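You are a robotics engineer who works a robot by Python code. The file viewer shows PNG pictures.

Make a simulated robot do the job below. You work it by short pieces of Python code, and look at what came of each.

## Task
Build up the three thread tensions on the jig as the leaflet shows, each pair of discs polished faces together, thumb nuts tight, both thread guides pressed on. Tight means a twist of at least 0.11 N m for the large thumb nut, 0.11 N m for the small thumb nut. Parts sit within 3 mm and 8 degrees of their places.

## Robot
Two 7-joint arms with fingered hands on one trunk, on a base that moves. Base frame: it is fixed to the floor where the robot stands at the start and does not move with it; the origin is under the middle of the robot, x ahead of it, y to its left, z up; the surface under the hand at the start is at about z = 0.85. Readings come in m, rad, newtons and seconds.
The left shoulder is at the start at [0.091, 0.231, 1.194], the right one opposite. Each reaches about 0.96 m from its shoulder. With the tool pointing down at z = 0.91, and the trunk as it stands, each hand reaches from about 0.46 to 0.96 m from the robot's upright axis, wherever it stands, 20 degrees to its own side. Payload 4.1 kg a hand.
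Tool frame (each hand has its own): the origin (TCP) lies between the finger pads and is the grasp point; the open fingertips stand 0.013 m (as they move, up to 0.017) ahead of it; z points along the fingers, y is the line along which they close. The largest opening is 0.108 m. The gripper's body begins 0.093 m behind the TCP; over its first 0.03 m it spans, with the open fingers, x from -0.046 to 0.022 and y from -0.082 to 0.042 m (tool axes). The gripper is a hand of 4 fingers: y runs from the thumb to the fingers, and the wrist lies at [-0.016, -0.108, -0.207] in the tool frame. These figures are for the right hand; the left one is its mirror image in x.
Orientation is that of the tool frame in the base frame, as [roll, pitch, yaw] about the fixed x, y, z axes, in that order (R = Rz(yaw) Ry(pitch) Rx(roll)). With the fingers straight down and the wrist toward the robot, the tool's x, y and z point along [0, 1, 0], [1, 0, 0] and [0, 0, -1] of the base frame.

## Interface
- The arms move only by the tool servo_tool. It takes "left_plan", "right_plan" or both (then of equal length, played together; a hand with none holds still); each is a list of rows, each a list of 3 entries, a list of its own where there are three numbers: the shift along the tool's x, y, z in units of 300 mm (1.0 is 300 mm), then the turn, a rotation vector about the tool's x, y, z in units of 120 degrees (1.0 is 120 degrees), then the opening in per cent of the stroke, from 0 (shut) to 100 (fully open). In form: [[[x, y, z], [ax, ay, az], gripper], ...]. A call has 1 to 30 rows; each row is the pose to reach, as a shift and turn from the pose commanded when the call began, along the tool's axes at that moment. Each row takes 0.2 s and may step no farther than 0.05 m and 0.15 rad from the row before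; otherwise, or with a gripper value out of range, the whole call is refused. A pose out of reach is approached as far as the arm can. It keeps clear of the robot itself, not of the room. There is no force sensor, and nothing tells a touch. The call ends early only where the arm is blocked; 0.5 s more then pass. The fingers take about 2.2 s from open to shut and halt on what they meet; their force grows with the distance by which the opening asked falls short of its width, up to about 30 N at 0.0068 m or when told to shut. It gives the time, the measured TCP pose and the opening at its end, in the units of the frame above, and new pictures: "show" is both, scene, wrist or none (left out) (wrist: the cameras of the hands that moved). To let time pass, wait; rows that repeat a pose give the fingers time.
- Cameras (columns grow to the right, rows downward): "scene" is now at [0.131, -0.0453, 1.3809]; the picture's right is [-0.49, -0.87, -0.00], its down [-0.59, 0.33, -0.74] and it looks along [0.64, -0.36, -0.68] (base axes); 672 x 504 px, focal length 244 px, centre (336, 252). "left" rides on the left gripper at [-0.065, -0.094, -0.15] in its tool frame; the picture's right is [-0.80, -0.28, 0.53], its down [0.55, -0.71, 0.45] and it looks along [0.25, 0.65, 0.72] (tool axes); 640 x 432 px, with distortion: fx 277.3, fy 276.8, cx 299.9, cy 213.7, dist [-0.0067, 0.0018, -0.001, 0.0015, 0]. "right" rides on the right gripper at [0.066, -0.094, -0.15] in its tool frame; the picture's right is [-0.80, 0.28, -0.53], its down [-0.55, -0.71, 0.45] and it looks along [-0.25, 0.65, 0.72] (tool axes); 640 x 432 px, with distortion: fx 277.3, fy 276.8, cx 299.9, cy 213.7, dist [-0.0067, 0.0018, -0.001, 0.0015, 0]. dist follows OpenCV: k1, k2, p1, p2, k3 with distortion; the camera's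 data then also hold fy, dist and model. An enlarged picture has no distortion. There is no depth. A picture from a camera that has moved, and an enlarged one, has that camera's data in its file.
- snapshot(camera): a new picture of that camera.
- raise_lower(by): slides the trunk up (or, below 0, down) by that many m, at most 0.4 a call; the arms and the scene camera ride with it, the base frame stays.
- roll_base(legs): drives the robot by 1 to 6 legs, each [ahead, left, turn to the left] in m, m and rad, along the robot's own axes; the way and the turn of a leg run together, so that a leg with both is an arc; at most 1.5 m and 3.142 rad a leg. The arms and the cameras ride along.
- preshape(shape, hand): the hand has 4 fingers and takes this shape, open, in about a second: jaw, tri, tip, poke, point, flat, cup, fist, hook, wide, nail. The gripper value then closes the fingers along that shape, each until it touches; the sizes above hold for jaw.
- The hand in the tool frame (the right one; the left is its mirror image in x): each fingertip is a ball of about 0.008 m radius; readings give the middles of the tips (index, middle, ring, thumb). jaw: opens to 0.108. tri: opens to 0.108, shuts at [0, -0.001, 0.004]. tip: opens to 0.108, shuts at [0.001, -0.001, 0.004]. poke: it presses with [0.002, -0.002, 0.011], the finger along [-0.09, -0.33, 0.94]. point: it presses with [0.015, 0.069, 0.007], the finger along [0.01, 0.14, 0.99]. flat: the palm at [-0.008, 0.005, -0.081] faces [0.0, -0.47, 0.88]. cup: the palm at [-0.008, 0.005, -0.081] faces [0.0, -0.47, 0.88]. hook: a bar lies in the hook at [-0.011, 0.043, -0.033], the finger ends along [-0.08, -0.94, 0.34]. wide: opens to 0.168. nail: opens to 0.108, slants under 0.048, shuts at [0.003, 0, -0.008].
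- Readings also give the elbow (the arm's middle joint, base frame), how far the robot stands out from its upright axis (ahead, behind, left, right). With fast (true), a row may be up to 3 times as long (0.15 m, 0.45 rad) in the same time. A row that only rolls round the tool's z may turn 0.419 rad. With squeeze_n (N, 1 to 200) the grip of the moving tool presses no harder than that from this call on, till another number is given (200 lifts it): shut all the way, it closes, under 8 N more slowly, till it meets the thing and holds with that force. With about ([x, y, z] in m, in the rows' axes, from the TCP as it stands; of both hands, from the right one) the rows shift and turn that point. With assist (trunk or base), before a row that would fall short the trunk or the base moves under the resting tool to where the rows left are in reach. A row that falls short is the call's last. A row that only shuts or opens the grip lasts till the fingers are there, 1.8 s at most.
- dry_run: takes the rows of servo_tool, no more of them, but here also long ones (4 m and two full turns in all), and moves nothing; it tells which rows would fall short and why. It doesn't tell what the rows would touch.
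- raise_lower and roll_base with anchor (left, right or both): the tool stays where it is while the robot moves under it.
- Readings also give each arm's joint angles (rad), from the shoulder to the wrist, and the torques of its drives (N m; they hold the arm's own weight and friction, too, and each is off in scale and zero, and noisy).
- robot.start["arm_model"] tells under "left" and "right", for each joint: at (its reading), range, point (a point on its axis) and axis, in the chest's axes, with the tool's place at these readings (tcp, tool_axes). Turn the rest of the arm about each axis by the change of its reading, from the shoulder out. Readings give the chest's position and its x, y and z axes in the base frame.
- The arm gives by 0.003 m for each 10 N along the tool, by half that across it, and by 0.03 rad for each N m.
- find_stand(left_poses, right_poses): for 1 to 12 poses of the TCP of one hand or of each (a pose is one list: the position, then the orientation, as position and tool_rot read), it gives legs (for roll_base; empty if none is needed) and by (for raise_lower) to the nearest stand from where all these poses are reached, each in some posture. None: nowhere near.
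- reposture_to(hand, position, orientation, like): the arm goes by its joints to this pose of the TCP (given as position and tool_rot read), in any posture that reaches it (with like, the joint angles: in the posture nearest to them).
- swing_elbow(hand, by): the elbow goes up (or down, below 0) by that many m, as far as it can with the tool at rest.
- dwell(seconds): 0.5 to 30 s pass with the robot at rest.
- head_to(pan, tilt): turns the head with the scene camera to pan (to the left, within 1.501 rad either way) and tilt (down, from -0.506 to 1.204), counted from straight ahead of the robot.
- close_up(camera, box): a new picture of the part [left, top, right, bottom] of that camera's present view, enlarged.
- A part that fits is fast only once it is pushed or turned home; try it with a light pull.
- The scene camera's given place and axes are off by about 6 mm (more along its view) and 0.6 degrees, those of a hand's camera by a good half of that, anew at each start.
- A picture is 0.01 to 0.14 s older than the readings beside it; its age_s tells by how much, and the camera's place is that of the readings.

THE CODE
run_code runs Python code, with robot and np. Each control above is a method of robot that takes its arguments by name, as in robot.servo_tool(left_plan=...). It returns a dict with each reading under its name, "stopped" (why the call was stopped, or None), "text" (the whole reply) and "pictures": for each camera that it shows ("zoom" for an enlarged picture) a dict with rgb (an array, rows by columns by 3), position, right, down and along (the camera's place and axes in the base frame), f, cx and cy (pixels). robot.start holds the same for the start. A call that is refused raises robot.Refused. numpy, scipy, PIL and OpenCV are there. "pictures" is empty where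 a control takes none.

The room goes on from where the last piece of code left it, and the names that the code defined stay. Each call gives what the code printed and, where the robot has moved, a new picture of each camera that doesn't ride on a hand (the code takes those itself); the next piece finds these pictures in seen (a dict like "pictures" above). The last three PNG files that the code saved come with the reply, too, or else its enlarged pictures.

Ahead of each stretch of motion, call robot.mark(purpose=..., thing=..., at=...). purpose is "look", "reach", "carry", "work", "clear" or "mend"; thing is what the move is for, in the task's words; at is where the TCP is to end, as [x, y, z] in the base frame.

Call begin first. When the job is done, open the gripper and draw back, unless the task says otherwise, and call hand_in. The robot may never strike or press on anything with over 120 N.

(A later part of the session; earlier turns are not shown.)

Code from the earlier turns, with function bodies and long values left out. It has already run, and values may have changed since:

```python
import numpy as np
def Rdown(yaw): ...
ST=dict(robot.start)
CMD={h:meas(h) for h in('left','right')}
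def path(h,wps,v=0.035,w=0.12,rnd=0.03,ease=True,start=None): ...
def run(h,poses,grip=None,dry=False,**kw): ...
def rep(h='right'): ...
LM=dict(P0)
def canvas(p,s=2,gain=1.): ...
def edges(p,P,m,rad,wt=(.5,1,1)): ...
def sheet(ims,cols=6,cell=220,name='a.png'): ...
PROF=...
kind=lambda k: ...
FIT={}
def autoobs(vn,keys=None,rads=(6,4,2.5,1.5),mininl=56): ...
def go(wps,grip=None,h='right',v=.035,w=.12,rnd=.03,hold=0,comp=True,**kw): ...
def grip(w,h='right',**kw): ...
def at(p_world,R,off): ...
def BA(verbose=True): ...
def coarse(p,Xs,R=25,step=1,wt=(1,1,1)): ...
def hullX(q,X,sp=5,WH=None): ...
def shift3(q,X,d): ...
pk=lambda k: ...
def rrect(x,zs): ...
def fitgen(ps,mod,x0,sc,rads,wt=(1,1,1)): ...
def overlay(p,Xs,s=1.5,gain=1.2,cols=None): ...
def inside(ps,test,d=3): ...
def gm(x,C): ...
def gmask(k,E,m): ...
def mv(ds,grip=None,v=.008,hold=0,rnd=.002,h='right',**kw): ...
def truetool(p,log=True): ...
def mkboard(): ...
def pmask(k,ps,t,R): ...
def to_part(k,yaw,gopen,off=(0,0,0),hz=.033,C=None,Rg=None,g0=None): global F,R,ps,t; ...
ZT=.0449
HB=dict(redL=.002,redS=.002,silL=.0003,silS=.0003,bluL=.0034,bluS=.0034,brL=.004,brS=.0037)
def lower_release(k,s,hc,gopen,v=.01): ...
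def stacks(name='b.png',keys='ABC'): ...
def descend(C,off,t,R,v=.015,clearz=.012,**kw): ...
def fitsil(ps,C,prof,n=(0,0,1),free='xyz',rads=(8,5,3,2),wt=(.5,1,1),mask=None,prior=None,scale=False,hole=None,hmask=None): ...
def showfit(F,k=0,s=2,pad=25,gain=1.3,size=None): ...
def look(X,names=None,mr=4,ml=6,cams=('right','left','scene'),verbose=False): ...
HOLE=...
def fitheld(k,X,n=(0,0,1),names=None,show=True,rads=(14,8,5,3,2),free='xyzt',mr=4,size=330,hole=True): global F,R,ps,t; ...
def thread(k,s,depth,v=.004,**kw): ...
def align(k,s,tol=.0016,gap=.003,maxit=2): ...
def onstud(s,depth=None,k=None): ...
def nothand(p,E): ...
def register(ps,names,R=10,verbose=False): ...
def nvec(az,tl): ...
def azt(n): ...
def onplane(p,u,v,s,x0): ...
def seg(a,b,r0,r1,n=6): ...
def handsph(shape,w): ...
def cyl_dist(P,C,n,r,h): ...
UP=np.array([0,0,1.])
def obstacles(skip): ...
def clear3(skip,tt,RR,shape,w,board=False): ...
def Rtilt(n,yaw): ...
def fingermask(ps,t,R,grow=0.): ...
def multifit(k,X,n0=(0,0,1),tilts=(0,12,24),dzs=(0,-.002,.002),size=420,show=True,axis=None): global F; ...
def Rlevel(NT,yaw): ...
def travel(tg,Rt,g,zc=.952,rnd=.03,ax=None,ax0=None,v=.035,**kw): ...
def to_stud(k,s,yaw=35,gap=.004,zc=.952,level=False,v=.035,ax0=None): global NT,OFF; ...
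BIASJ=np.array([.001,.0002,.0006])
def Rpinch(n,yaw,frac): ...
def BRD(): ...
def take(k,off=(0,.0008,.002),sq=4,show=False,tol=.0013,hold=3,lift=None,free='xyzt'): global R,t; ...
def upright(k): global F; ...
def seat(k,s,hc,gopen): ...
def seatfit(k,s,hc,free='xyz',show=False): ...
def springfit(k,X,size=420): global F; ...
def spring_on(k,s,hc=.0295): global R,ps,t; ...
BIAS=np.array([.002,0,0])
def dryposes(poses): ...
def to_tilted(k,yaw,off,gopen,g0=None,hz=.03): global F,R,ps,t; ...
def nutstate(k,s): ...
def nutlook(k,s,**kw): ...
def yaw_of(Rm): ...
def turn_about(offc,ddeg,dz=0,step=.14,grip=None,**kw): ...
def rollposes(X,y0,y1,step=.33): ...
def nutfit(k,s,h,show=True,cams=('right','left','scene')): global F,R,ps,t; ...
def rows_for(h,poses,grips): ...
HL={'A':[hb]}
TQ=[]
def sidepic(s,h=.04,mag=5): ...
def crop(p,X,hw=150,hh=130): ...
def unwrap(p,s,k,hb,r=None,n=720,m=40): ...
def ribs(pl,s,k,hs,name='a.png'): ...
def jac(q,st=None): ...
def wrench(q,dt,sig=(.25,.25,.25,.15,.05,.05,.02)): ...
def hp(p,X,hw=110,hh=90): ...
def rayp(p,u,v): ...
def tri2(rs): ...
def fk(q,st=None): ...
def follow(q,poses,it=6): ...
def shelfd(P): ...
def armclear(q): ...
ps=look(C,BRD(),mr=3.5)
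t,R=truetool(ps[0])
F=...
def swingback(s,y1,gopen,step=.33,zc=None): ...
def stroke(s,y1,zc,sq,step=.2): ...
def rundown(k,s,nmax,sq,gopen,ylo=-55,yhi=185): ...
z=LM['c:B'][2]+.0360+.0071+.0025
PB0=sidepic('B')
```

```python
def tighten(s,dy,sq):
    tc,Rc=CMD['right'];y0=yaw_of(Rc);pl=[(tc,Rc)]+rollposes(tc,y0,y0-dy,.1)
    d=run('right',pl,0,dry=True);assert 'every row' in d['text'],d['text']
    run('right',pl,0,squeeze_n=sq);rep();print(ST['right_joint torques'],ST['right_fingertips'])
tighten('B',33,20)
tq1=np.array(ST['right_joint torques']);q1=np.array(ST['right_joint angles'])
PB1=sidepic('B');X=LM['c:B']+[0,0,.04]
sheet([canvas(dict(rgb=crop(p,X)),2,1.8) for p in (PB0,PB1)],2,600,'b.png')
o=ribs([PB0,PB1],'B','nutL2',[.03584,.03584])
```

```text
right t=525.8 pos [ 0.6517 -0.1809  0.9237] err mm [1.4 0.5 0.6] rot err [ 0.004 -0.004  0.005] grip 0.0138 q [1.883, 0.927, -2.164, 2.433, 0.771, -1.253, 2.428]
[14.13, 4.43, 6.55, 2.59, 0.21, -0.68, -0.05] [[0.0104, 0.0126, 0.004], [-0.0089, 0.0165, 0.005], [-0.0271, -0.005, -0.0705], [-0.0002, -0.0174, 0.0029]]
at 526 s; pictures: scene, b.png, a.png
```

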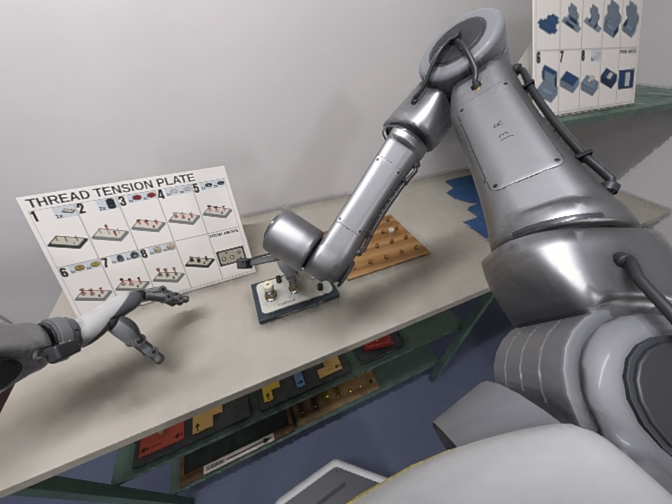

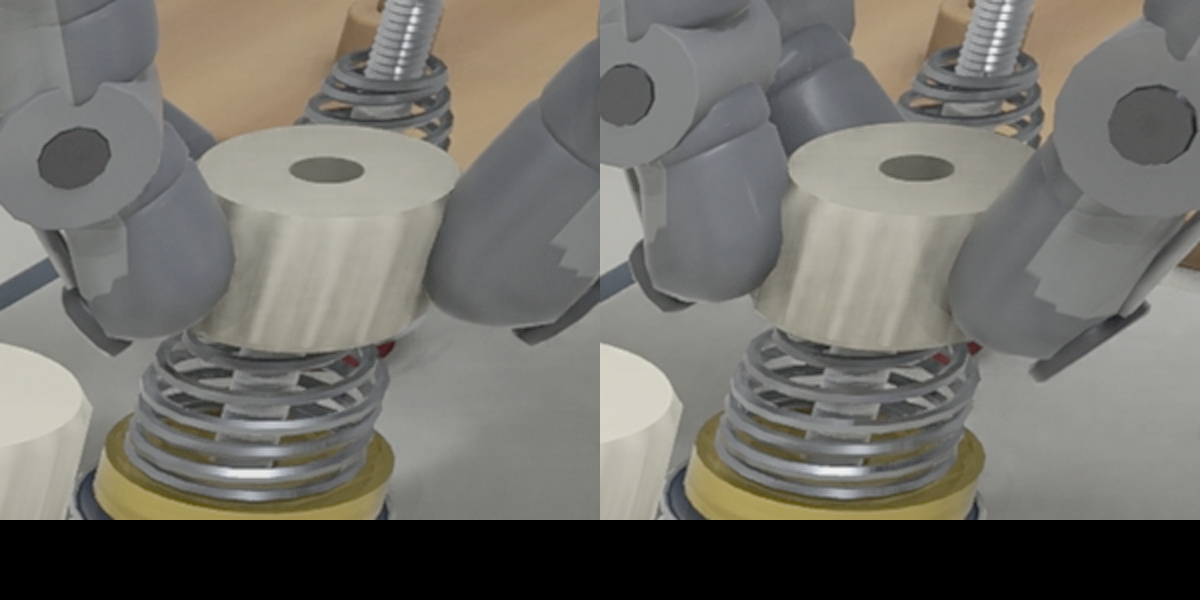

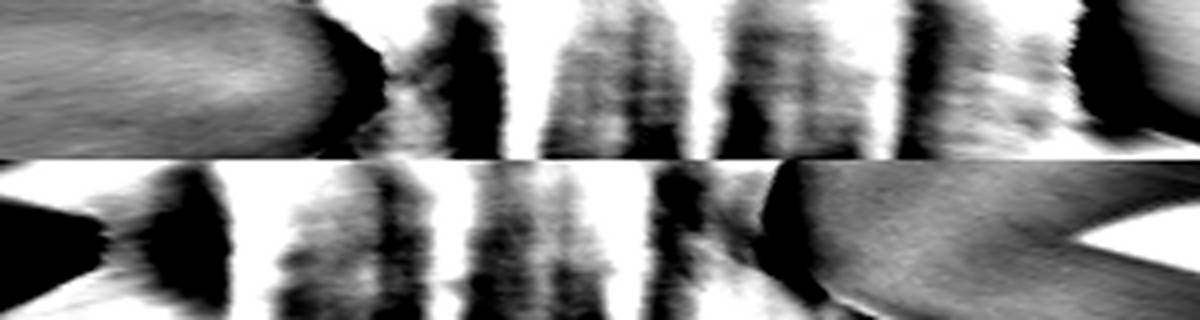

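```python
tighten('B',33,20)
tq1=np.array(ST['right_joint torques']);q1=np.array(ST['right_joint angles'])
PB2=sidepic('B')
sheet([canvas(dict(rgb=crop(p,X)),2,1.8) for p in (PB1,PB2)],2,600,'b.png')
o=ribs([PB1,PB2],'B','nutL2',[.03584,.03584])
h=nutfit('nutL2','B',.0358,cams=('right','left'),show=False)
```

```text
right t=527.9 pos [ 0.6542 -0.1799  0.924 ] err mm [3.9 1.5 0.9] rot err [ 0.    -0.008  0.011] grip 0.0152 q [1.915, 0.77, -2.049, 2.335, 1.232, -1.45, 2.834]
[15.44, 6.01, 5.96, 3.73, 1.3, -1.25, -0.14] [[0.0101, 0.0114, 0.0036], [-0.0089, 0.0165, 0.005], [-0.0271, -0.005, -0.0705], [0.0, -0.017, 0.0025]]
true tool [ 0.6523 -0.1796  0.9239] -cmd mm [2.  1.8 0.9] -meas [-1.9  0.3 -0.1] rot [ 3.2 -7.  11.5]
nutL2 bottom 35.76 [15, 3, 16, 3] in tool [-0.0013  0.0006  0.0028] yaw -50.3 tq [15.44, 6.01, 5.96, 3.73, 1.3, -1.25, -0.14] [[0.0101, 0.0114, 0.0036], [-0.0089, 0.0165, 0.005], [-0.0271, -0.005, -0.0705], [0.0, -0.017, 0.0025]]
at 528 s; pictures: scene, b.png, a.png
```

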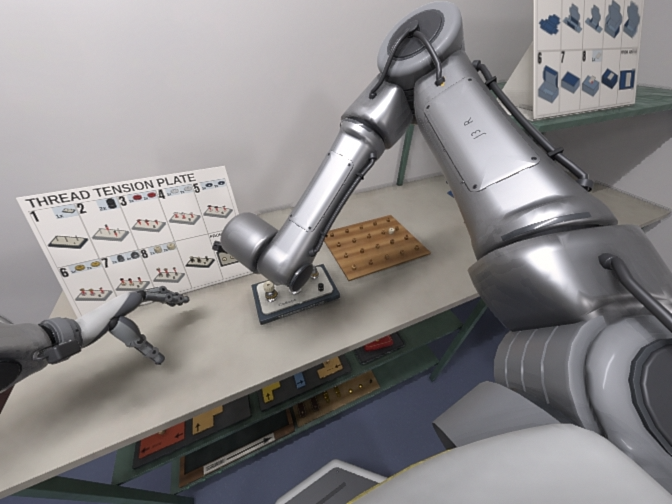

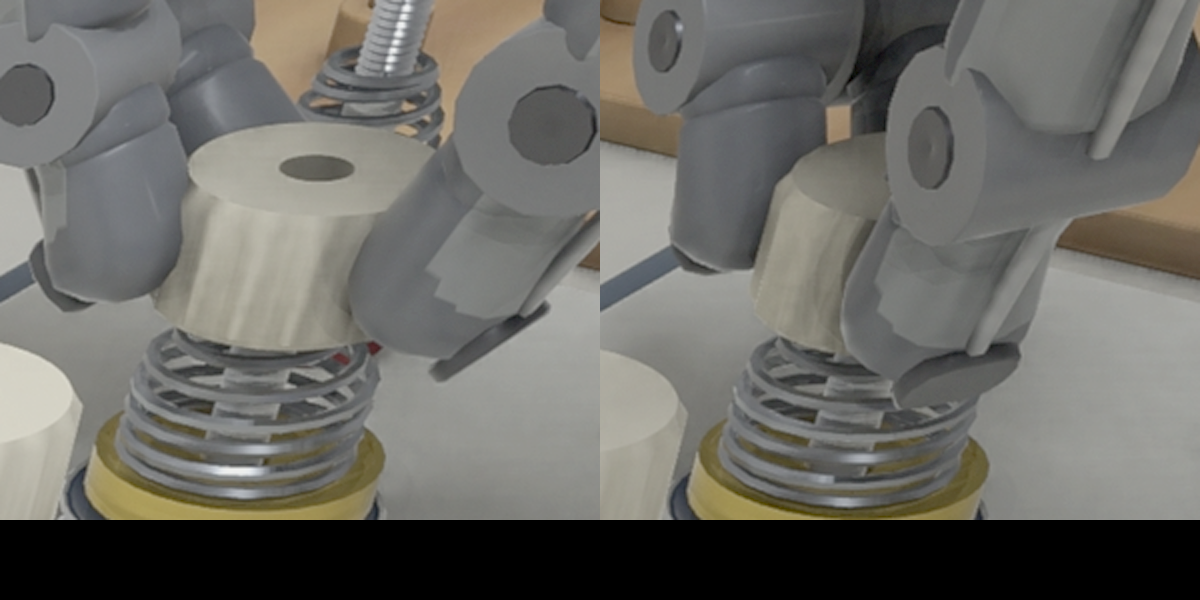

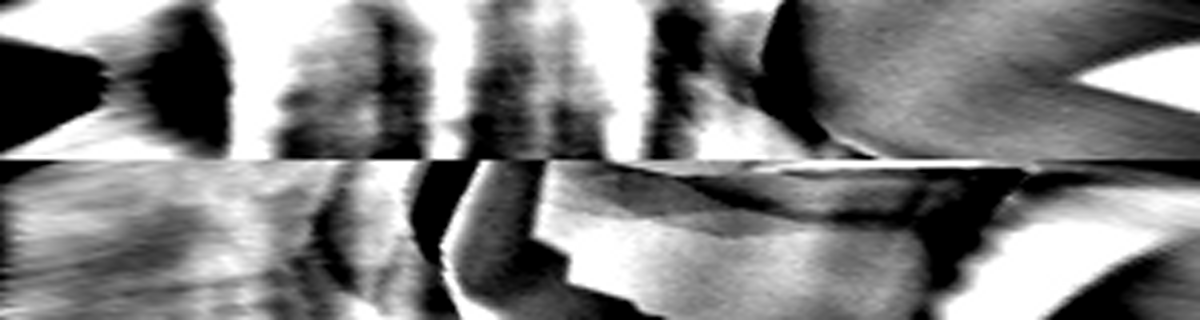

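```python
grip(.035);tq2=np.array(ST['right_joint torques']);rep();print(tq1,tq2);print(wrench(q1,tq1-tq2))
PB3=sidepic('B');h=nutfit('nutL2','B',.0358,cams=('right','left'))
```

```text
right t=529.4 pos [ 0.6514 -0.1819  0.9231] err mm [ 1.1 -0.5  0. ] rot err [ 0.001 -0.003  0.003] grip 0.037 q [1.915, 0.77, -2.049, 2.335, 1.243, -1.45, 2.836]
[15.44  6.01  5.96  3.73  1.3  -1.25 -0.14] [17.13  5.4   8.73  0.33 -0.67 -0.69 -0.04]
(array([-8.969, -4.887,  1.656,  0.044, -0.18 , -0.226]), array([0.396, 0.406, 0.545, 0.087, 0.076, 0.054]), array([-0.16,  0.03,  0.63, -0.23,  0.05, -0.  , -0.01]), array([ 0.649, -0.179,  0.926]))
true tool [ 0.6494 -0.1812  0.9241] -cmd mm [-0.9  0.2  1. ] -meas [-2.   0.7  1. ] rot [ 1.1 -3.5  2.3]
nutL2 bottom 35.89 [39, 27, 18, 34] in tool [0.002  0.0012 0.0028] yaw -50.9 tq [17.13, 5.4, 8.73, 0.33, -0.67, -0.69, -0.04] [[0.0097, 0.0243, 0.0046], [-0.01, 0.0263, 0.0049], [-0.027, -0.0081, -0.0604], [-0.0017, -0.0256, 0.003]]
at 529 s; pictures: scene, a.png
```

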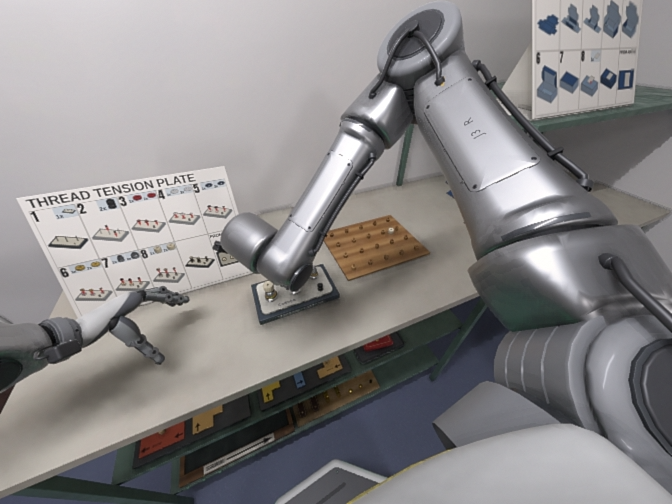

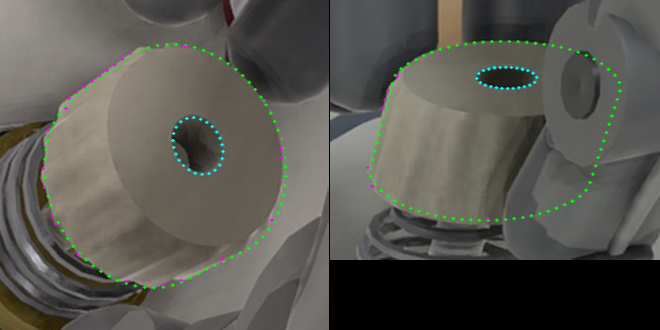

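```python
swingback('B',24,.035)
PB4=sidepic('B')
stroke('B',-10,z,20,step=.1);print(ST['right_joint torques'],ST['right_fingertips'])
tq1=np.array(ST['right_joint torques']);q1=np.array(ST['right_joint angles'])
PB5=sidepic('B')
sheet([canvas(dict(rgb=crop(p,X)),2,1.8) for p in (PB4,PB5)],2,600,'b.png')
o=ribs([PB1,PB3,PB4,PB5],'B','nutL2',[.03584]*4)
```

```text
right t=531.0 pos [ 0.6497 -0.1815  0.9233] err mm [-0.6 -0.1  0.2] rot err [-0.006  0.003  0.002] grip 0.0364 q [1.868, 1.124, -2.279, 2.377, 0.41, -0.723, 1.826]
right t=534.3 pos [ 0.6508 -0.1781  0.923 ] err mm [ 0.5  3.3 -0.1] rot err [ 0.007 -0.002  0.008] grip 0.0163 q [1.868, 0.967, -2.187, 2.436, 0.665, -1.176, 2.32]
[15.15, 7.6, 3.57, -1.32, 0.48, -2.36, -0.2] [[0.0098, 0.0114, 0.0044], [-0.0101, 0.0184, 0.0038], [-0.0264, -0.0045, -0.0712], [-0.0002, -0.015, 0.0015]]
at 534 s; pictures: scene, b.png, a.png
```

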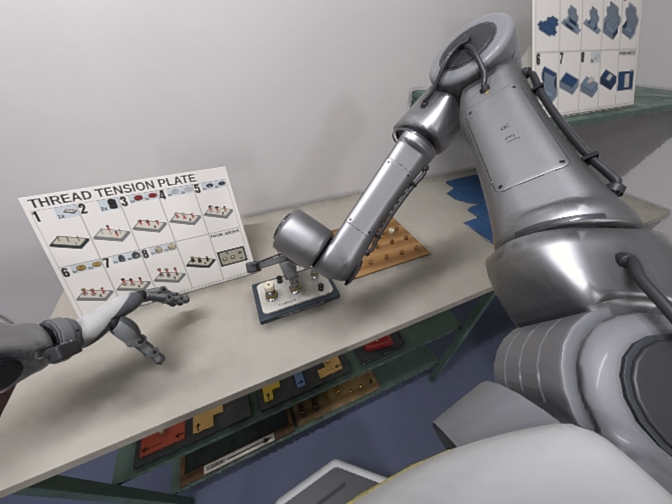

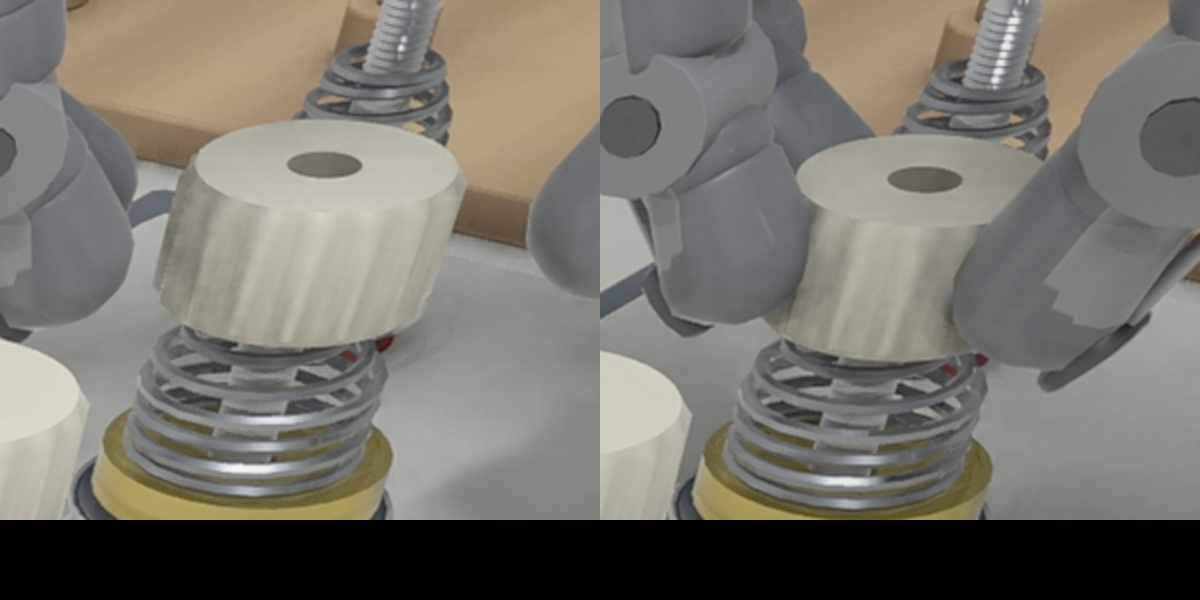

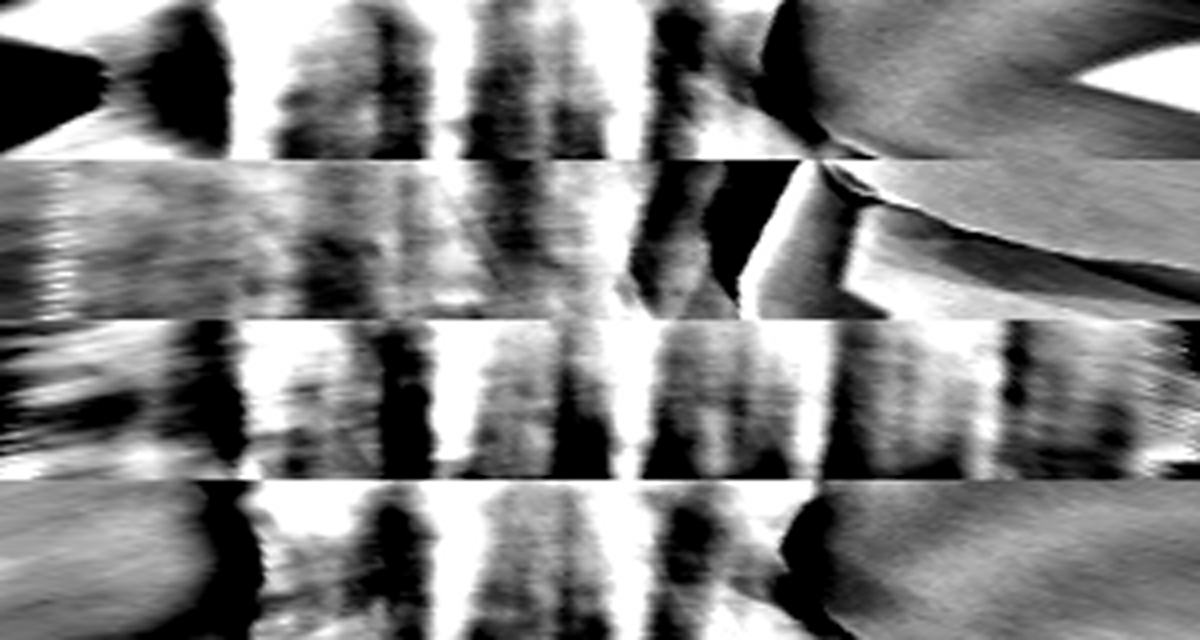

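```python
tc,Rc=CMD['right']
robot.mark(purpose='clear',thing='large thumb nut',at=(tc+[0,0,.04]).tolist())
grip(.035);tq2=np.array(ST['right_joint torques']);print(tq1,tq2);print(wrench(q1,tq1-tq2))
k='nutS';C=LM['c:nutS'];print(C,FIT.get('nutS',{}).get('C'),FIT.get('nutS',{}).get('n'))
for yaw in(-20,-10,-4,5,15,25,35):
    Rg=Rdown(np.radians(yaw));tg=at(C,Rg,(0,.001,.004));print(yaw,np.round(clear3([k],tg,Rg,'tri',.027,True),4))
Rg=Rdown(np.radians(-4));tg=at(C,Rg,(0,.001,.004))-BIAS
pl=path('right',[(tc+[0,0,.045],Rc),(tg+[0,.02,.075],Rg),(tg+[0,0,.028],Rg),(tg,Rg)])
qs=follow(ST['right_joint angles'],pl)
for q,(tt,RR) in list(zip(qs,pl))[::2]:
    Pt,_,tcp,_=fk(q);print(tt.round(3),q.round(2),'elbow',Pt[3].round(3),'clear %.3f'%armclear(q))
```

```text
[15.15  7.6   3.57 -1.32  0.48 -2.36 -0.2 ] [16.32  4.2   8.86  1.53 -0.79 -0.49 -0.05]
(array([ 3.607, -9.316, -3.196,  0.132,  0.027, -0.078]), array([0.407, 0.429, 0.565, 0.087, 0.082, 0.055]), array([-0.78, -0.17,  1.19,  0.02,  0.02, -0.06, -0.01]), array([ 0.648, -0.178,  0.926]))
[ 0.7427 -0.5713  0.8671] [ 0.7425 -0.5706  0.8669] [0. 0. 1.]
-20 [ 0.0005 -0.0003]
-10 [ 0.0031 -0.0003]
-4 [ 0.0047 -0.0003]
5 [ 0.0025 -0.0003]
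15 [-0.0004 -0.0003]
25 [-0.0038 -0.0003]
35 [-0.0063 -0.0003]
[ 0.65  -0.181  0.94 ] [ 1.91  0.99 -2.18  2.44  0.72 -1.17  2.29] elbow [ 0.504 -0.454  1.346] clear 0.248
[ 0.662 -0.229  0.965] [ 1.95  1.14 -2.22  2.44  0.73 -1.08  2.14] elbow [ 0.463 -0.499  1.36 ] clear 0.211
[ 0.678 -0.294  0.961] [ 1.94  1.3  -2.29  2.39  0.67 -0.96  1.97] elbow [ 0.422 -0.545  1.35 ] clear 0.184
[ 0.693 -0.359  0.958] [ 1.93  1.43 -2.34  2.3   0.66 -0.82  1.8 ] elbow [ 0.384 -0.575  1.341] clear 0.179
[ 0.709 -0.424  0.954] [ 1.93  1.51 -2.39  2.18  0.7  -0.67  1.62] elbow [ 0.355 -0.593  1.334] clear 0.181
[ 0.725 -0.489  0.95 ] [ 1.94  1.55 -2.45  2.04  0.8  -0.51  1.43] elbow [ 0.34  -0.601  1.331] clear 0.162
[ 0.739 -0.552  0.937] [ 1.92  1.54 -2.52  1.88  0.92 -0.34  1.26] elbow [ 0.344 -0.601  1.328] clear 0.139
[ 0.74  -0.571  0.883] [ 1.68  1.52 -2.39  1.78  0.72 -0.26  1.4 ] elbow [ 0.356 -0.608  1.292] clear 0.122
at 536 s; pictures: scene
```

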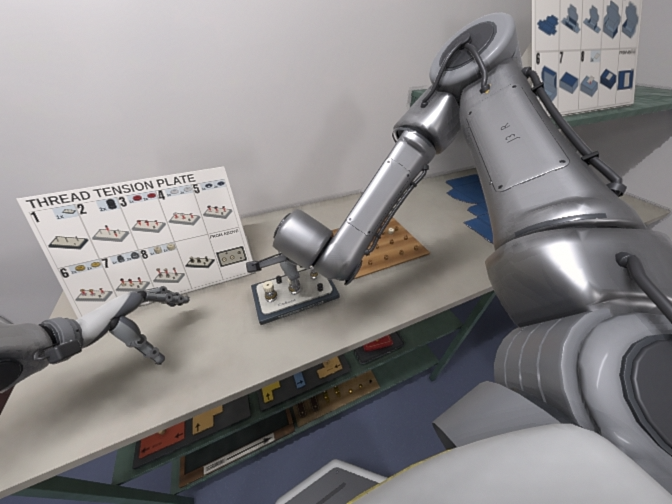

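```python
offS=(0,.001,.0062)
to_part('nutS',-4,.027,offS,hz=.026,g0=.035);print(ST['right_elbow'],armclear(ST['right_joint angles']))
sheet([showfit(F,i,size=330,gain=1.3,pad=30) for i in range(3)],3,330)
print(clear3(['nutS'],at(F['C'],Rdown(np.radians(-4)),offS),Rdown(np.radians(-4)),'tri',.027,True))
```

```text
right t=540.7 pos [ 0.7427 -0.5702  0.8977] err mm [ 3.   1.  -1.6] rot err [ 0.003  0.001 -0.004] grip 0.0259 q [1.543, 1.595, -2.103, 1.841, 0.942, -0.41, 1.133]
true tool [ 0.7428 -0.5707  0.8978] -cmd mm [ 3.1  0.5 -1.5] -meas [ 0.1 -0.5  0.1] rot [ 4.8  1.3 -3.8]
nutS [ 0.744  -0.5703  0.8671] [1.2305 0.9204 0.    ] [16, 35, 69] in tool [0.0003 0.0012 0.0307] [[0.0101, 0.0203, 0.004], [-0.0092, 0.0212, 0.0039], [-0.0272, -0.0072, -0.0604], [-0.0011, -0.0224, 0.002]]
[0.3316, -0.6203, 1.2768] 0.12240461329448496
(np.float64(0.004127277191984746), np.float64(0.0018633191975263586))
at 541 s; pictures: scene, a.png
```

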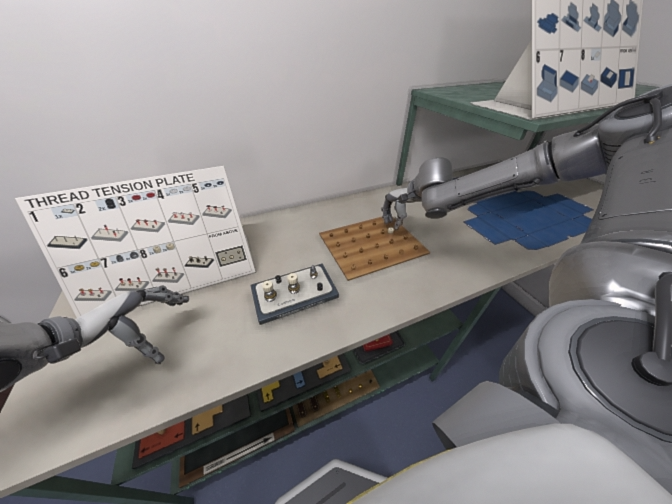

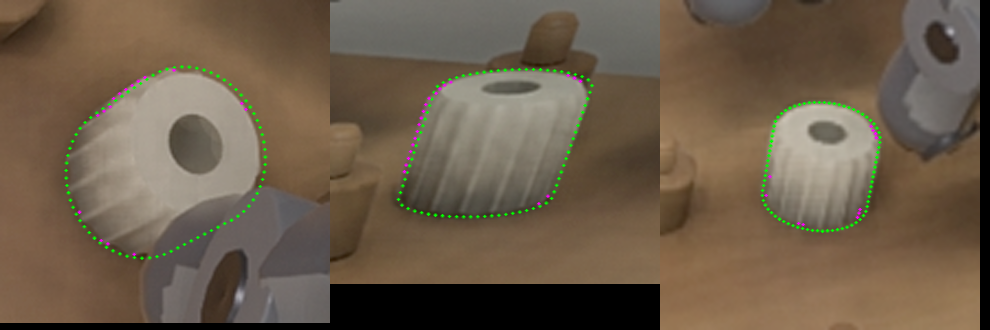

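```python
print(HOLE)
PROF['nutS']=[(-0.007,0.008),(-0.0061,0.0089),(0.0061,0.0089),(0.007,0.008)]
F=fitsil(ps,F['C'],PROF['nutS'],free='xy',rads=(6,4,2),wt=(.6,1,1),mask=pmask('nutS',ps,t,R),hole=HOLE.get('nutS'),hmask=fingermask(ps,t,R));print(F['C'],F['inl'])
take('nutS',(0,.0005,.0058),sq=5,show=True,lift=UP);print(ST['right_fingertips'])
```

```text
{'redL': (0.002, 0.0036), 'redS': (0.002, 0.0036), 'silL': (0.0032, 0.0036), 'silS': (0.0032, 0.0036), 'bluL': (-0.0026, 0.0036), 'bluS': (-0.0026, 0.0036), 'brL': (0.0018, 0.0036), 'brS': (0.0018, 0.0036), 'nutS': (0.007, 0.0033), 'nutL': (0.007, 0.0033)}
[ 0.7441 -0.5703  0.8671] [38, 50, 77, 36, 35, 36]
true tool [ 0.7439 -0.5709  0.8743] -cmd mm [ 3.3 -0.1  0.3] -meas [ 1.8 -0.1  0.5] rot [ 2.8  1.8 -3.6]
before closing, off by (tool) [ 0.5 -0.4  1.4]
right t=544.0 pos [ 0.7421 -0.5707  0.8733] err mm [ 1.7 -0.4  0.6] rot err [ 0.003  0.001 -0.004] grip 0.0108 q [1.456, 1.571, -2.066, 1.812, 0.846, -0.379, 1.211]
right t=545.0 pos [ 0.7411 -0.5689  0.8945] err mm [0.7 1.4 1.8] rot err [ 0.003  0.001 -0.004] grip 0.0107 q [1.515, 1.593, -2.079, 1.84, 0.922, -0.41, 1.147]
true tool [ 0.7422 -0.5695  0.8942] -cmd mm [1.9 0.8 1.5] -meas [ 1.1 -0.6 -0.3] rot [ 2.4  1.6 -3.9]
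nutS C [ 0.7443 -0.5686  0.8873] n [0.0378 0.0201 0.9991] [27, 28, 42, 35, 36, 34] in tool [0.001  0.002  0.0069] tips [[0.0103, 0.0136, 0.0039], [-0.0093, 0.013, 0.0044], [-0.027, -0.0061, -0.0694], [0.0, -0.0126, 0.0027]]
[28.   2.5]
[[0.0103, 0.0136, 0.0039], [-0.0093, 0.013, 0.0044], [-0.027, -0.0061, -0.0694], [0.0, -0.0126, 0.0027]]
at 545 s; pictures: scene, a.png
```

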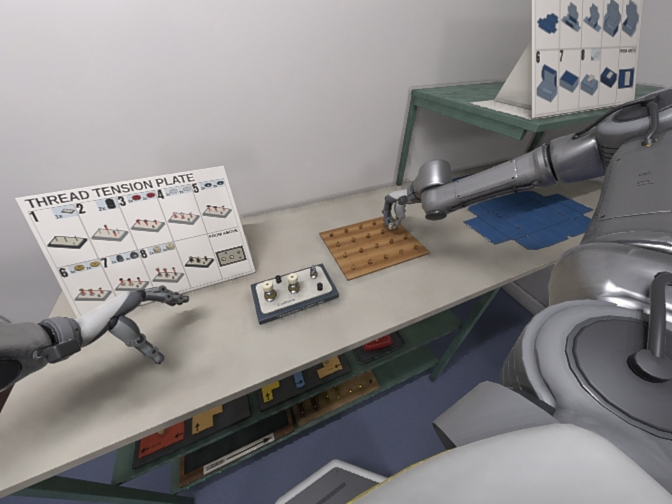

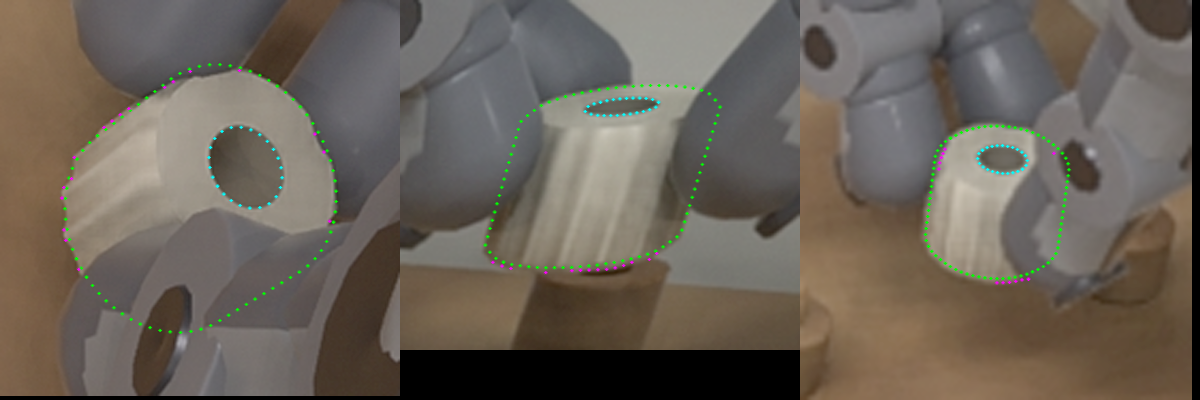

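```python
k='nutS';s='C'
OFF=R.T@(F['C']-t);NT=R.T@F['n'];NT=NT*.5+np.array([0,0,-.5]);NT/=np.linalg.norm(NT);print(OFF,NT)
Rp=Rlevel(NT,178);top=LM['c:'+s]+[0,0,ZT];hovC=at(top+[0,0,HB['nutS']+.004],Rp,OFF)-BIASJ
tc,Rc=CMD['right']
wps=[(np.array([.735,-.53,.925]),Rdown(np.radians(15))),(np.array([.70,-.39,.962]),Rdown(np.radians(95))),(np.r_[hovC[:2],.965],Rp),(hovC+[0,0,.012],Rp)]
plC=path('right',wps,rnd=.03,v=.025,w=.125)+[(hovC+[0,0,z],Rp) for z in(.007,.003,0)]
qs=follow(ST['right_joint angles'],plC);print(len(plC),min(armclear(q) for q in qs),qs[-1].round(2))
d=run('right',plC,dry=True);print(d['text'][:100]);assert 'every row' in d['text']
robot.mark(purpose='carry',thing='small thumb nut',at=(hovC-[0,0,.008]).tolist())
run('right',plC);rep();print(ST['right_elbow'])
fitheld(k,lambda t,R:t+R@OFF,Rp@NT,size=400);print('to stud top mm',((F['C']-top)*1e3).round(1),azt(F['n']))
```

```text
[0.001  0.002  0.0069] [ 0.0126  0.0172 -0.9998]
31 0.12261513868332985 [ 1.59  0.89 -1.55  1.6   2.3  -1.71 -2.13]
every row is in reach
right fingertips at the last pose, as now bent (base frame): [[0.658, -0.254, 
right t=552.8 pos [ 0.671  -0.2436  0.9406] err mm [0.2 0.5 0.2] rot err [-0.001 -0.002 -0.001] grip 0.0078 q [1.587, 0.899, -1.545, 1.621, 2.299, -1.705, -2.119]
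[0.5353, -0.4493, 1.2498]
true tool [ 0.6715 -0.2426  0.9419] -cmd mm [0.7 1.5 1.5] -meas [0.5 1.  1.3] rot [-2.4 -2.5  0.1]
nutS C [ 0.6696 -0.2438  0.9348] n [-0.0194  0.0082  0.9998] [14, 19, 8, 34, 22, 0] in tool [0.0012 0.0018 0.0071] tips [[0.0103, 0.0136, 0.0039], [-0.0093, 0.013, 0.0044], [-0.0275, -0.005, -0.069], [-0.0003, -0.013, 0.0047]]
to stud top mm [-0.   1.1 11.7] [157.1   1.2]
at 553 s; pictures: scene, a.png
```

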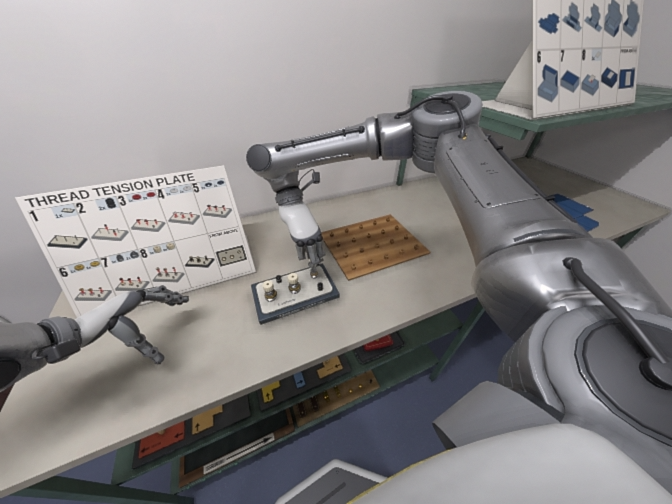

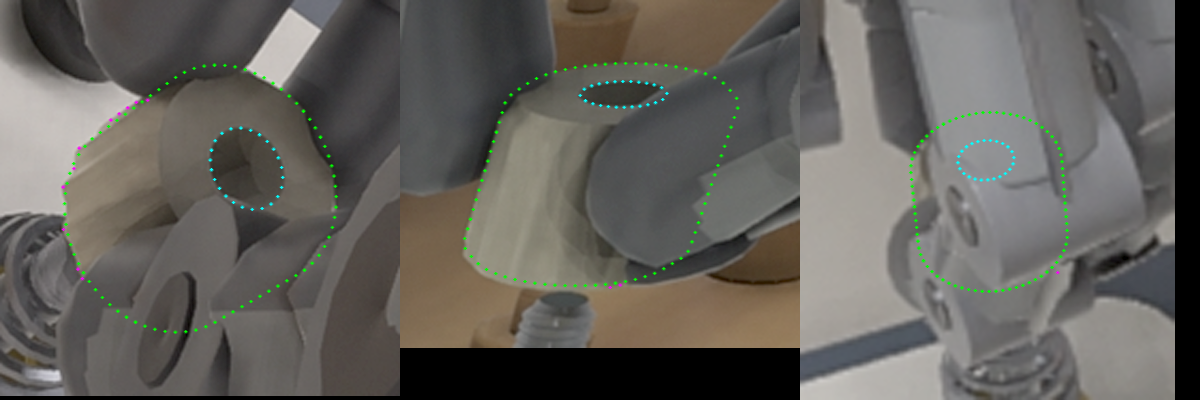

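```python
thread('nutS','C',.0035-.007,v=.003);print(azt(F['n']),ST['right_joint torques'])
```

```text
right t=554.3 pos [ 0.6712 -0.2454  0.933 ] err mm [ 0.3 -0.3  0.6] rot err [-0.001 -0.002 -0.001] grip 0.0076 q [1.573, 0.894, -1.546, 1.62, 2.288, -1.698, -2.121]
true tool [ 0.6715 -0.2432  0.9336] -cmd mm [0.7 1.9 1.2] -meas [0.3 2.2 0.6] rot [-1.1 -1.5  0. ]
nutS C [ 0.6696 -0.2446  0.9265] n [-0.0167  0.0179  0.9997] [18, 17, 0, 32, 22, 0] in tool [0.0013 0.0018 0.0071] tips [[0.0103, 0.0136, 0.0039], [-0.0093, 0.013, 0.0044], [-0.0275, -0.005, -0.069], [-0.0003, -0.013, 0.0047]]
to stud top mm [-0.1  0.4  3.4]
[133.    1.4] [20.45, 7.02, 12.3, 0.48, 0.2, -0.45, -0.04]
at 554 s; pictures: scene, a.png
```

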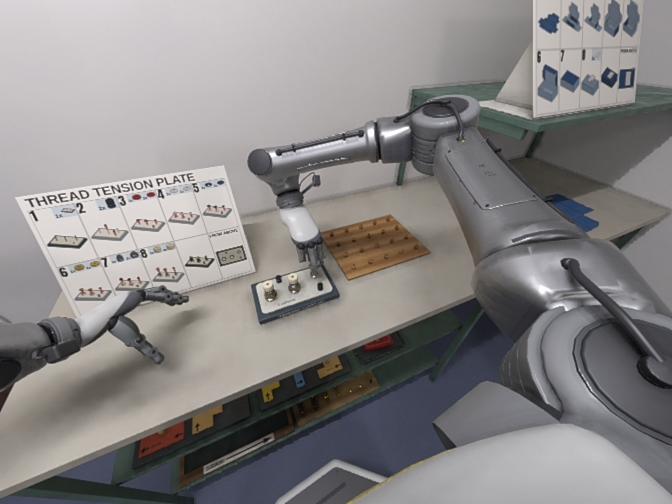

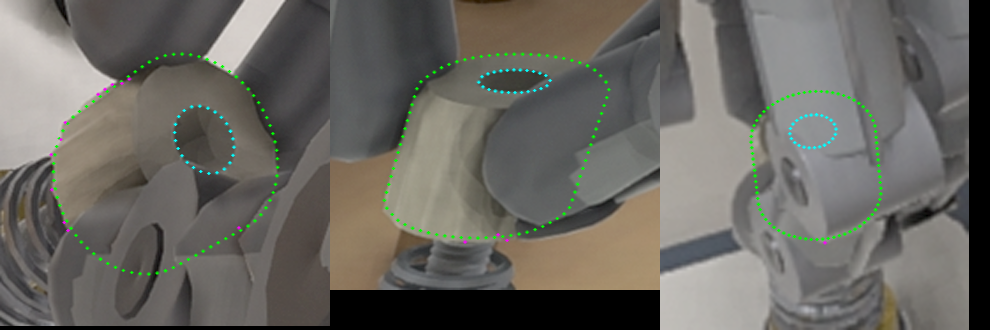

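```python
mv([[0,-.0003,-.0033]],v=.002);rep()
nutlook('nutS','C',size=400);print(azt(F['n']),((F['C']-top)*1e3).round(1))
offc=R.T@(F['C']-t)
for a in(-200,-215,-230): print(a,turn_about(offc,a,dz=-.0005,step=.14,dry=True)['text'][:150])
```

```text
right t=555.6 pos [ 0.6721 -0.2448  0.931 ] err mm [1.2 0.6 1.9] rot err [-0.001 -0.002 -0.001] grip 0.0089 q [1.569, 0.892, -1.546, 1.618, 2.283, -1.696, -2.122]
true tool [ 0.6717 -0.2435  0.9314] -cmd mm [0.8 1.8 2.3] -meas [-0.4  1.3  0.4] rot [ 0.1 -1.6  1.4]
nutS C [ 0.6698 -0.245   0.9254] n [-0.0138  0.0007  0.9999] [20, 20, 2, 33, 19, 0] in tool [0.0014 0.0017 0.0061] tips [[0.0103, 0.0136, 0.0039], [-0.0087, 0.0121, 0.0042], [-0.0275, -0.005, -0.069], [0.0012, -0.0136, 0.003]]
  nut off [ 0.2 -0.1] bottom over plate 40.12 tilt [177.2   0.8] tq [18.11, 6.18, 10.94, 0.83, 0.09, -0.05, -0.05]
[177.2   0.8] [ 0.2 -0.1  2.2]
-200 every row is in reach
right fingertips at the last pose, as now bent (base frame): [[0.684, -0.243, 0.925], [0.676, -0.26, 0.925], [0.652, -0.271, 0.9
-215 every row is in reach
right fingertips at the last pose, as now bent (base frame): [[0.684, -0.247, 0.925], [0.672, -0.261, 0.925], [0.646, -0.265, 0.
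-230 every row is in reach
right fingertips at the last pose, as now bent (base frame): [[0.684, -0.25, 0.925], [0.668, -0.261, 0.925], [0.642, -0.258, 0.9
at 556 s; pictures: scene, a.png
```

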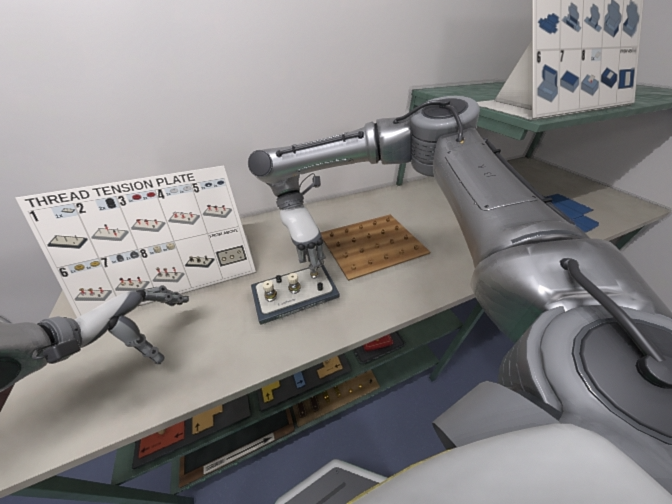

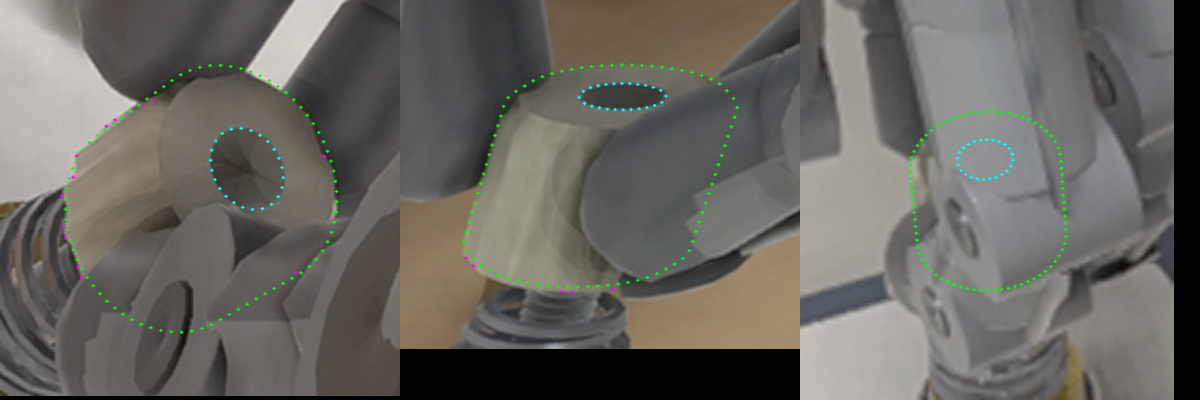

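```python
robot.mark(purpose='work',thing='small thumb nut',at=[0.6696,-0.2449,0.925])
turn_about(np.array([.0012,.0015,.0061]),-215,dz=-.0005,step=.14);rep();print(ST['right_elbow'],armclear(ST['right_joint angles']))
nutlook('nutS','C',size=400)
```

```text
right t=561.8 pos [ 0.667  -0.2461  0.9284] err mm [-0.2  0.6 -0.2] rot err [-0.    -0.008 -0.002] grip 0.0093 q [1.487, 1.08, -1.686, 2.407, 0.878, -1.658, 2.37]
[0.4985, -0.5184, 1.2312] 0.18992929231147027
true tool [ 0.6672 -0.2461  0.9294] -cmd mm [-0.   0.5  0.7] -meas [ 0.2 -0.   1. ] rot [-0.2 -5.9 -1. ]
nutS C [ 0.6698 -0.2446  0.9249] n [-0.0048 -0.0095  0.9999] [33, 35, 0, 36, 35, 0] in tool [0.0027 0.0011 0.0045] tips [[0.0103, 0.0136, 0.0039], [-0.0087, 0.0121, 0.0042], [-0.0272, -0.0063, -0.0671], [-0.0004, -0.0144, 0.0027]]
  nut off [0.2 0.3] bottom over plate 39.68 tilt [-117.     0.6] tq [14.57, 7.05, 8.73, 1.56, -0.31, -1.17, -0.11]
at 562 s; pictures: scene, a.png
```

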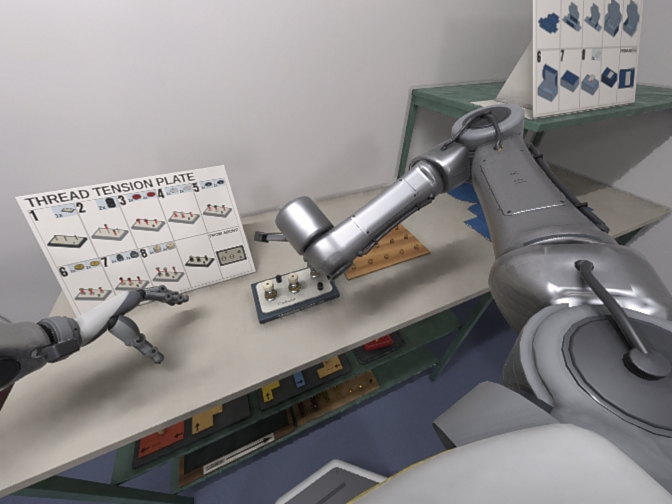

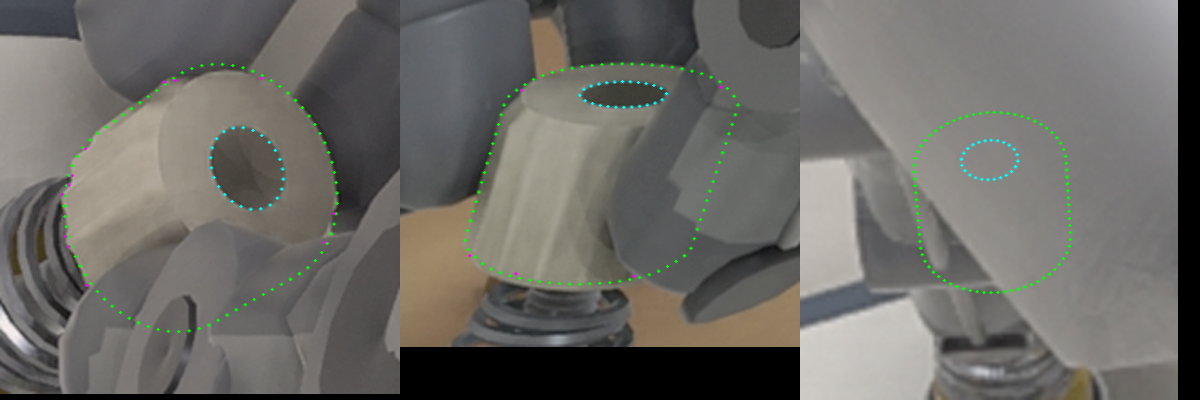

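```python
swingback('C',185,.028,zc=LM['c:C'][2]+.0396+.007+.0025);print(ST['right_elbow'])
HL['C']=[nutfit('nutS','C',.0396,cams=('right','left'))]
rundown('nutS','C',1,5,.028,ylo=-50,yhi=185);print(HL['C'],TQ[-1])
```

```text
right t=566.5 pos [ 0.6698 -0.2446  0.9259] err mm [ 1.6  0.8 -0.6] rot err [ 0.003 -0.001 -0.003] grip 0.0269 q [1.532, 0.888, -1.503, 1.658, 2.213, -1.726, -2.187]
[0.5372, -0.4525, 1.2351]
true tool [ 0.6697 -0.2426  0.927 ] -cmd mm [1.5 2.8 0.5] -meas [-0.1  2.   1.1] rot [ 4.9 -2.2 -1.6]
nutS bottom 39.57 [38, 35, 30, 36] in tool [0.0023 0.0003 0.0022] yaw -175.1 tq [20.54, 6.83, 12.06, 0.13, -0.04, -0.57, -0.01] [[0.0102, 0.022, 0.0053], [-0.0089, 0.0217, 0.0035], [-0.0269, -0.0074, -0.0606], [-0.0013, -0.0231, 0.0027]]
right t=572.5 pos [ 0.671  -0.246   0.9264] err mm [ 2.8 -0.6 -0.1] rot err [ 0.004 -0.002 -0.002] grip 0.0093 q [1.553, 1.012, -1.712, 2.344, 1.065, -1.71, 2.573]
right t=577.7 pos [ 0.6703 -0.2453  0.9273] err mm [2.1 0.1 1.4] rot err [ 0.001 -0.     0.001] grip 0.0273 q [1.555, 0.888, -1.529, 1.658, 2.227, -1.721, -2.196]
true tool [ 0.6694 -0.2439  0.9264] -cmd mm [1.1 1.5 0.5] -meas [-0.9  1.4 -0.9] rot [ 0.7 -0.2  0.9]
nutS bottom 38.90 [26, 34, 34, 35] in tool [ 0.0011 -0.0002  0.0022] yaw -174.9 tq [19.88, 7.18, 12.15, 0.4, 0.0, -0.47, -0.04] [[0.0095, 0.0216, 0.0037], [-0.0089, 0.0223, 0.0044], [-0.0269, -0.0063, -0.0606], [-0.0004, -0.0231, 0.0033]]
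sank 0.67 [16.79, 5.72, 10.33, 1.85, -0.68, -0.79, -0.1]
[np.float64(0.039573933500752896), np.float64(0.03889989179770526)] ('C', 5, -50, [16.79, 5.72, 10.33, 1.85, -0.68, -0.79, -0.1], [1.553, 1.012, -1.712, 2.344, 1.065, -1.71, 2.573], [[0.0102, 0.011, 0.0045], [-0.0096, 0.0122, 0.0037], [-0.027, -0.0054, -0.0701], [0.0, -0.0144, 0.0021]])
at 578 s; pictures: scene, a.png
```

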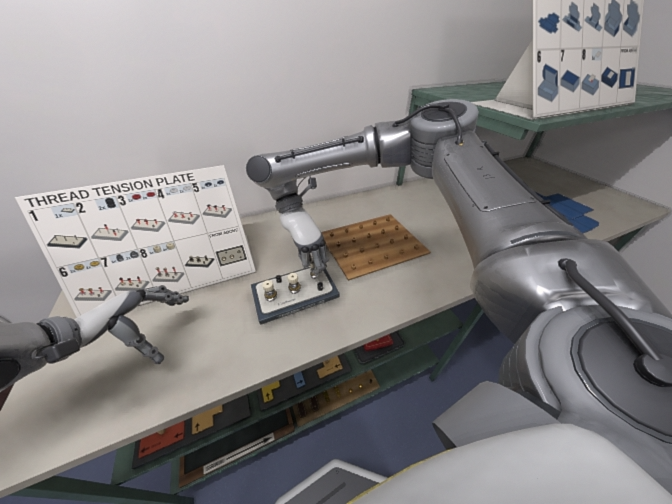

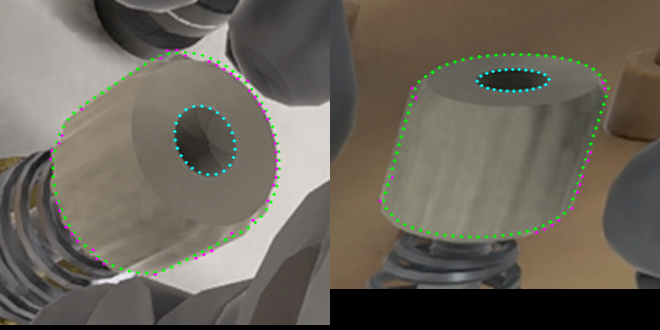

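```python
rundown('nutS','C',2,5,.028,ylo=-50,yhi=185);print(HL['C'],TQ[-1][-1])
```

```text
right t=583.6 pos [ 0.6695 -0.2459  0.9257] err mm [ 1.3 -0.5 -0.1] rot err [ 0.008 -0.005 -0.006] grip 0.0101 q [1.541, 1.012, -1.702, 2.344, 1.058, -1.716, 2.574]
right t=588.7 pos [ 0.6681 -0.2448  0.9251] err mm [-0.1  0.6 -0.1] rot err [ 0.001  0.002 -0.002] grip 0.0279 q [1.569, 0.888, -1.557, 1.658, 2.239, -1.7, -2.206]
true tool [ 0.6684 -0.2435  0.9255] -cmd mm [0.1 1.9 0.3] -meas [0.3 1.3 0.4] rot [ 5.8 -0.  -1.4]
nutS bottom 38.21 [22, 30, 36, 35] in tool [ 0.0016 -0.0011  0.0021] yaw -175.1 tq [19.94, 7.51, 11.93, 0.45, -0.06, -0.45, 0.0] [[0.0092, 0.0215, 0.0032], [-0.0094, 0.0218, 0.0034], [-0.0267, -0.0084, -0.06], [-0.0006, -0.0224, 0.003]]
sank 0.69 [16.56, 4.92, 11.25, 2.6, -0.53, -0.44, -0.14]
right t=594.9 pos [ 0.6696 -0.2458  0.9264] err mm [ 1.4 -0.4  1.2] rot err [0.004 0.001 0.001] grip 0.0082 q [1.569, 1.012, -1.733, 2.342, 1.068, -1.693, 2.574]
right t=599.8 pos [ 0.6697 -0.2453  0.9242] err mm [ 1.5  0.1 -0.4] rot err [ 0.006  0.001 -0.001] grip 0.0288 q [1.555, 0.887, -1.539, 1.653, 2.232, -1.709, -2.206]
true tool [ 0.6691 -0.2427  0.925 ] -cmd mm [0.9 2.7 0.5] -meas [-0.6  2.6  0.8] rot [ 7.4  1.5 -1.3]
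nutS bottom 37.61 [43, 39, 30, 36] in tool [ 0.0022 -0.0003  0.0021] yaw -175.1 tq [20.48, 7.13, 11.92, 0.14, -0.02, -0.55, -0.01] [[0.0093, 0.0208, 0.004], [-0.0098, 0.0217, 0.0038], [-0.0271, -0.0073, -0.06], [-0.0009, -0.0219, 0.0027]]
sank 0.60 [16.87, 4.43, 11.29, 2.68, -0.58, -0.28, -0.12]
[np.float64(0.039573933500752896), np.float64(0.03889989179770526), np.float64(0.03821339353496656), np.float64(0.037610911237178864)] [[0.0103, 0.0104, 0.0041], [-0.01, 0.0084, 0.0045], [-0.0275, -0.0049, -0.0683], [0.0, -0.0162, 0.0025]]
at 600 s; pictures: scene, a.png
```

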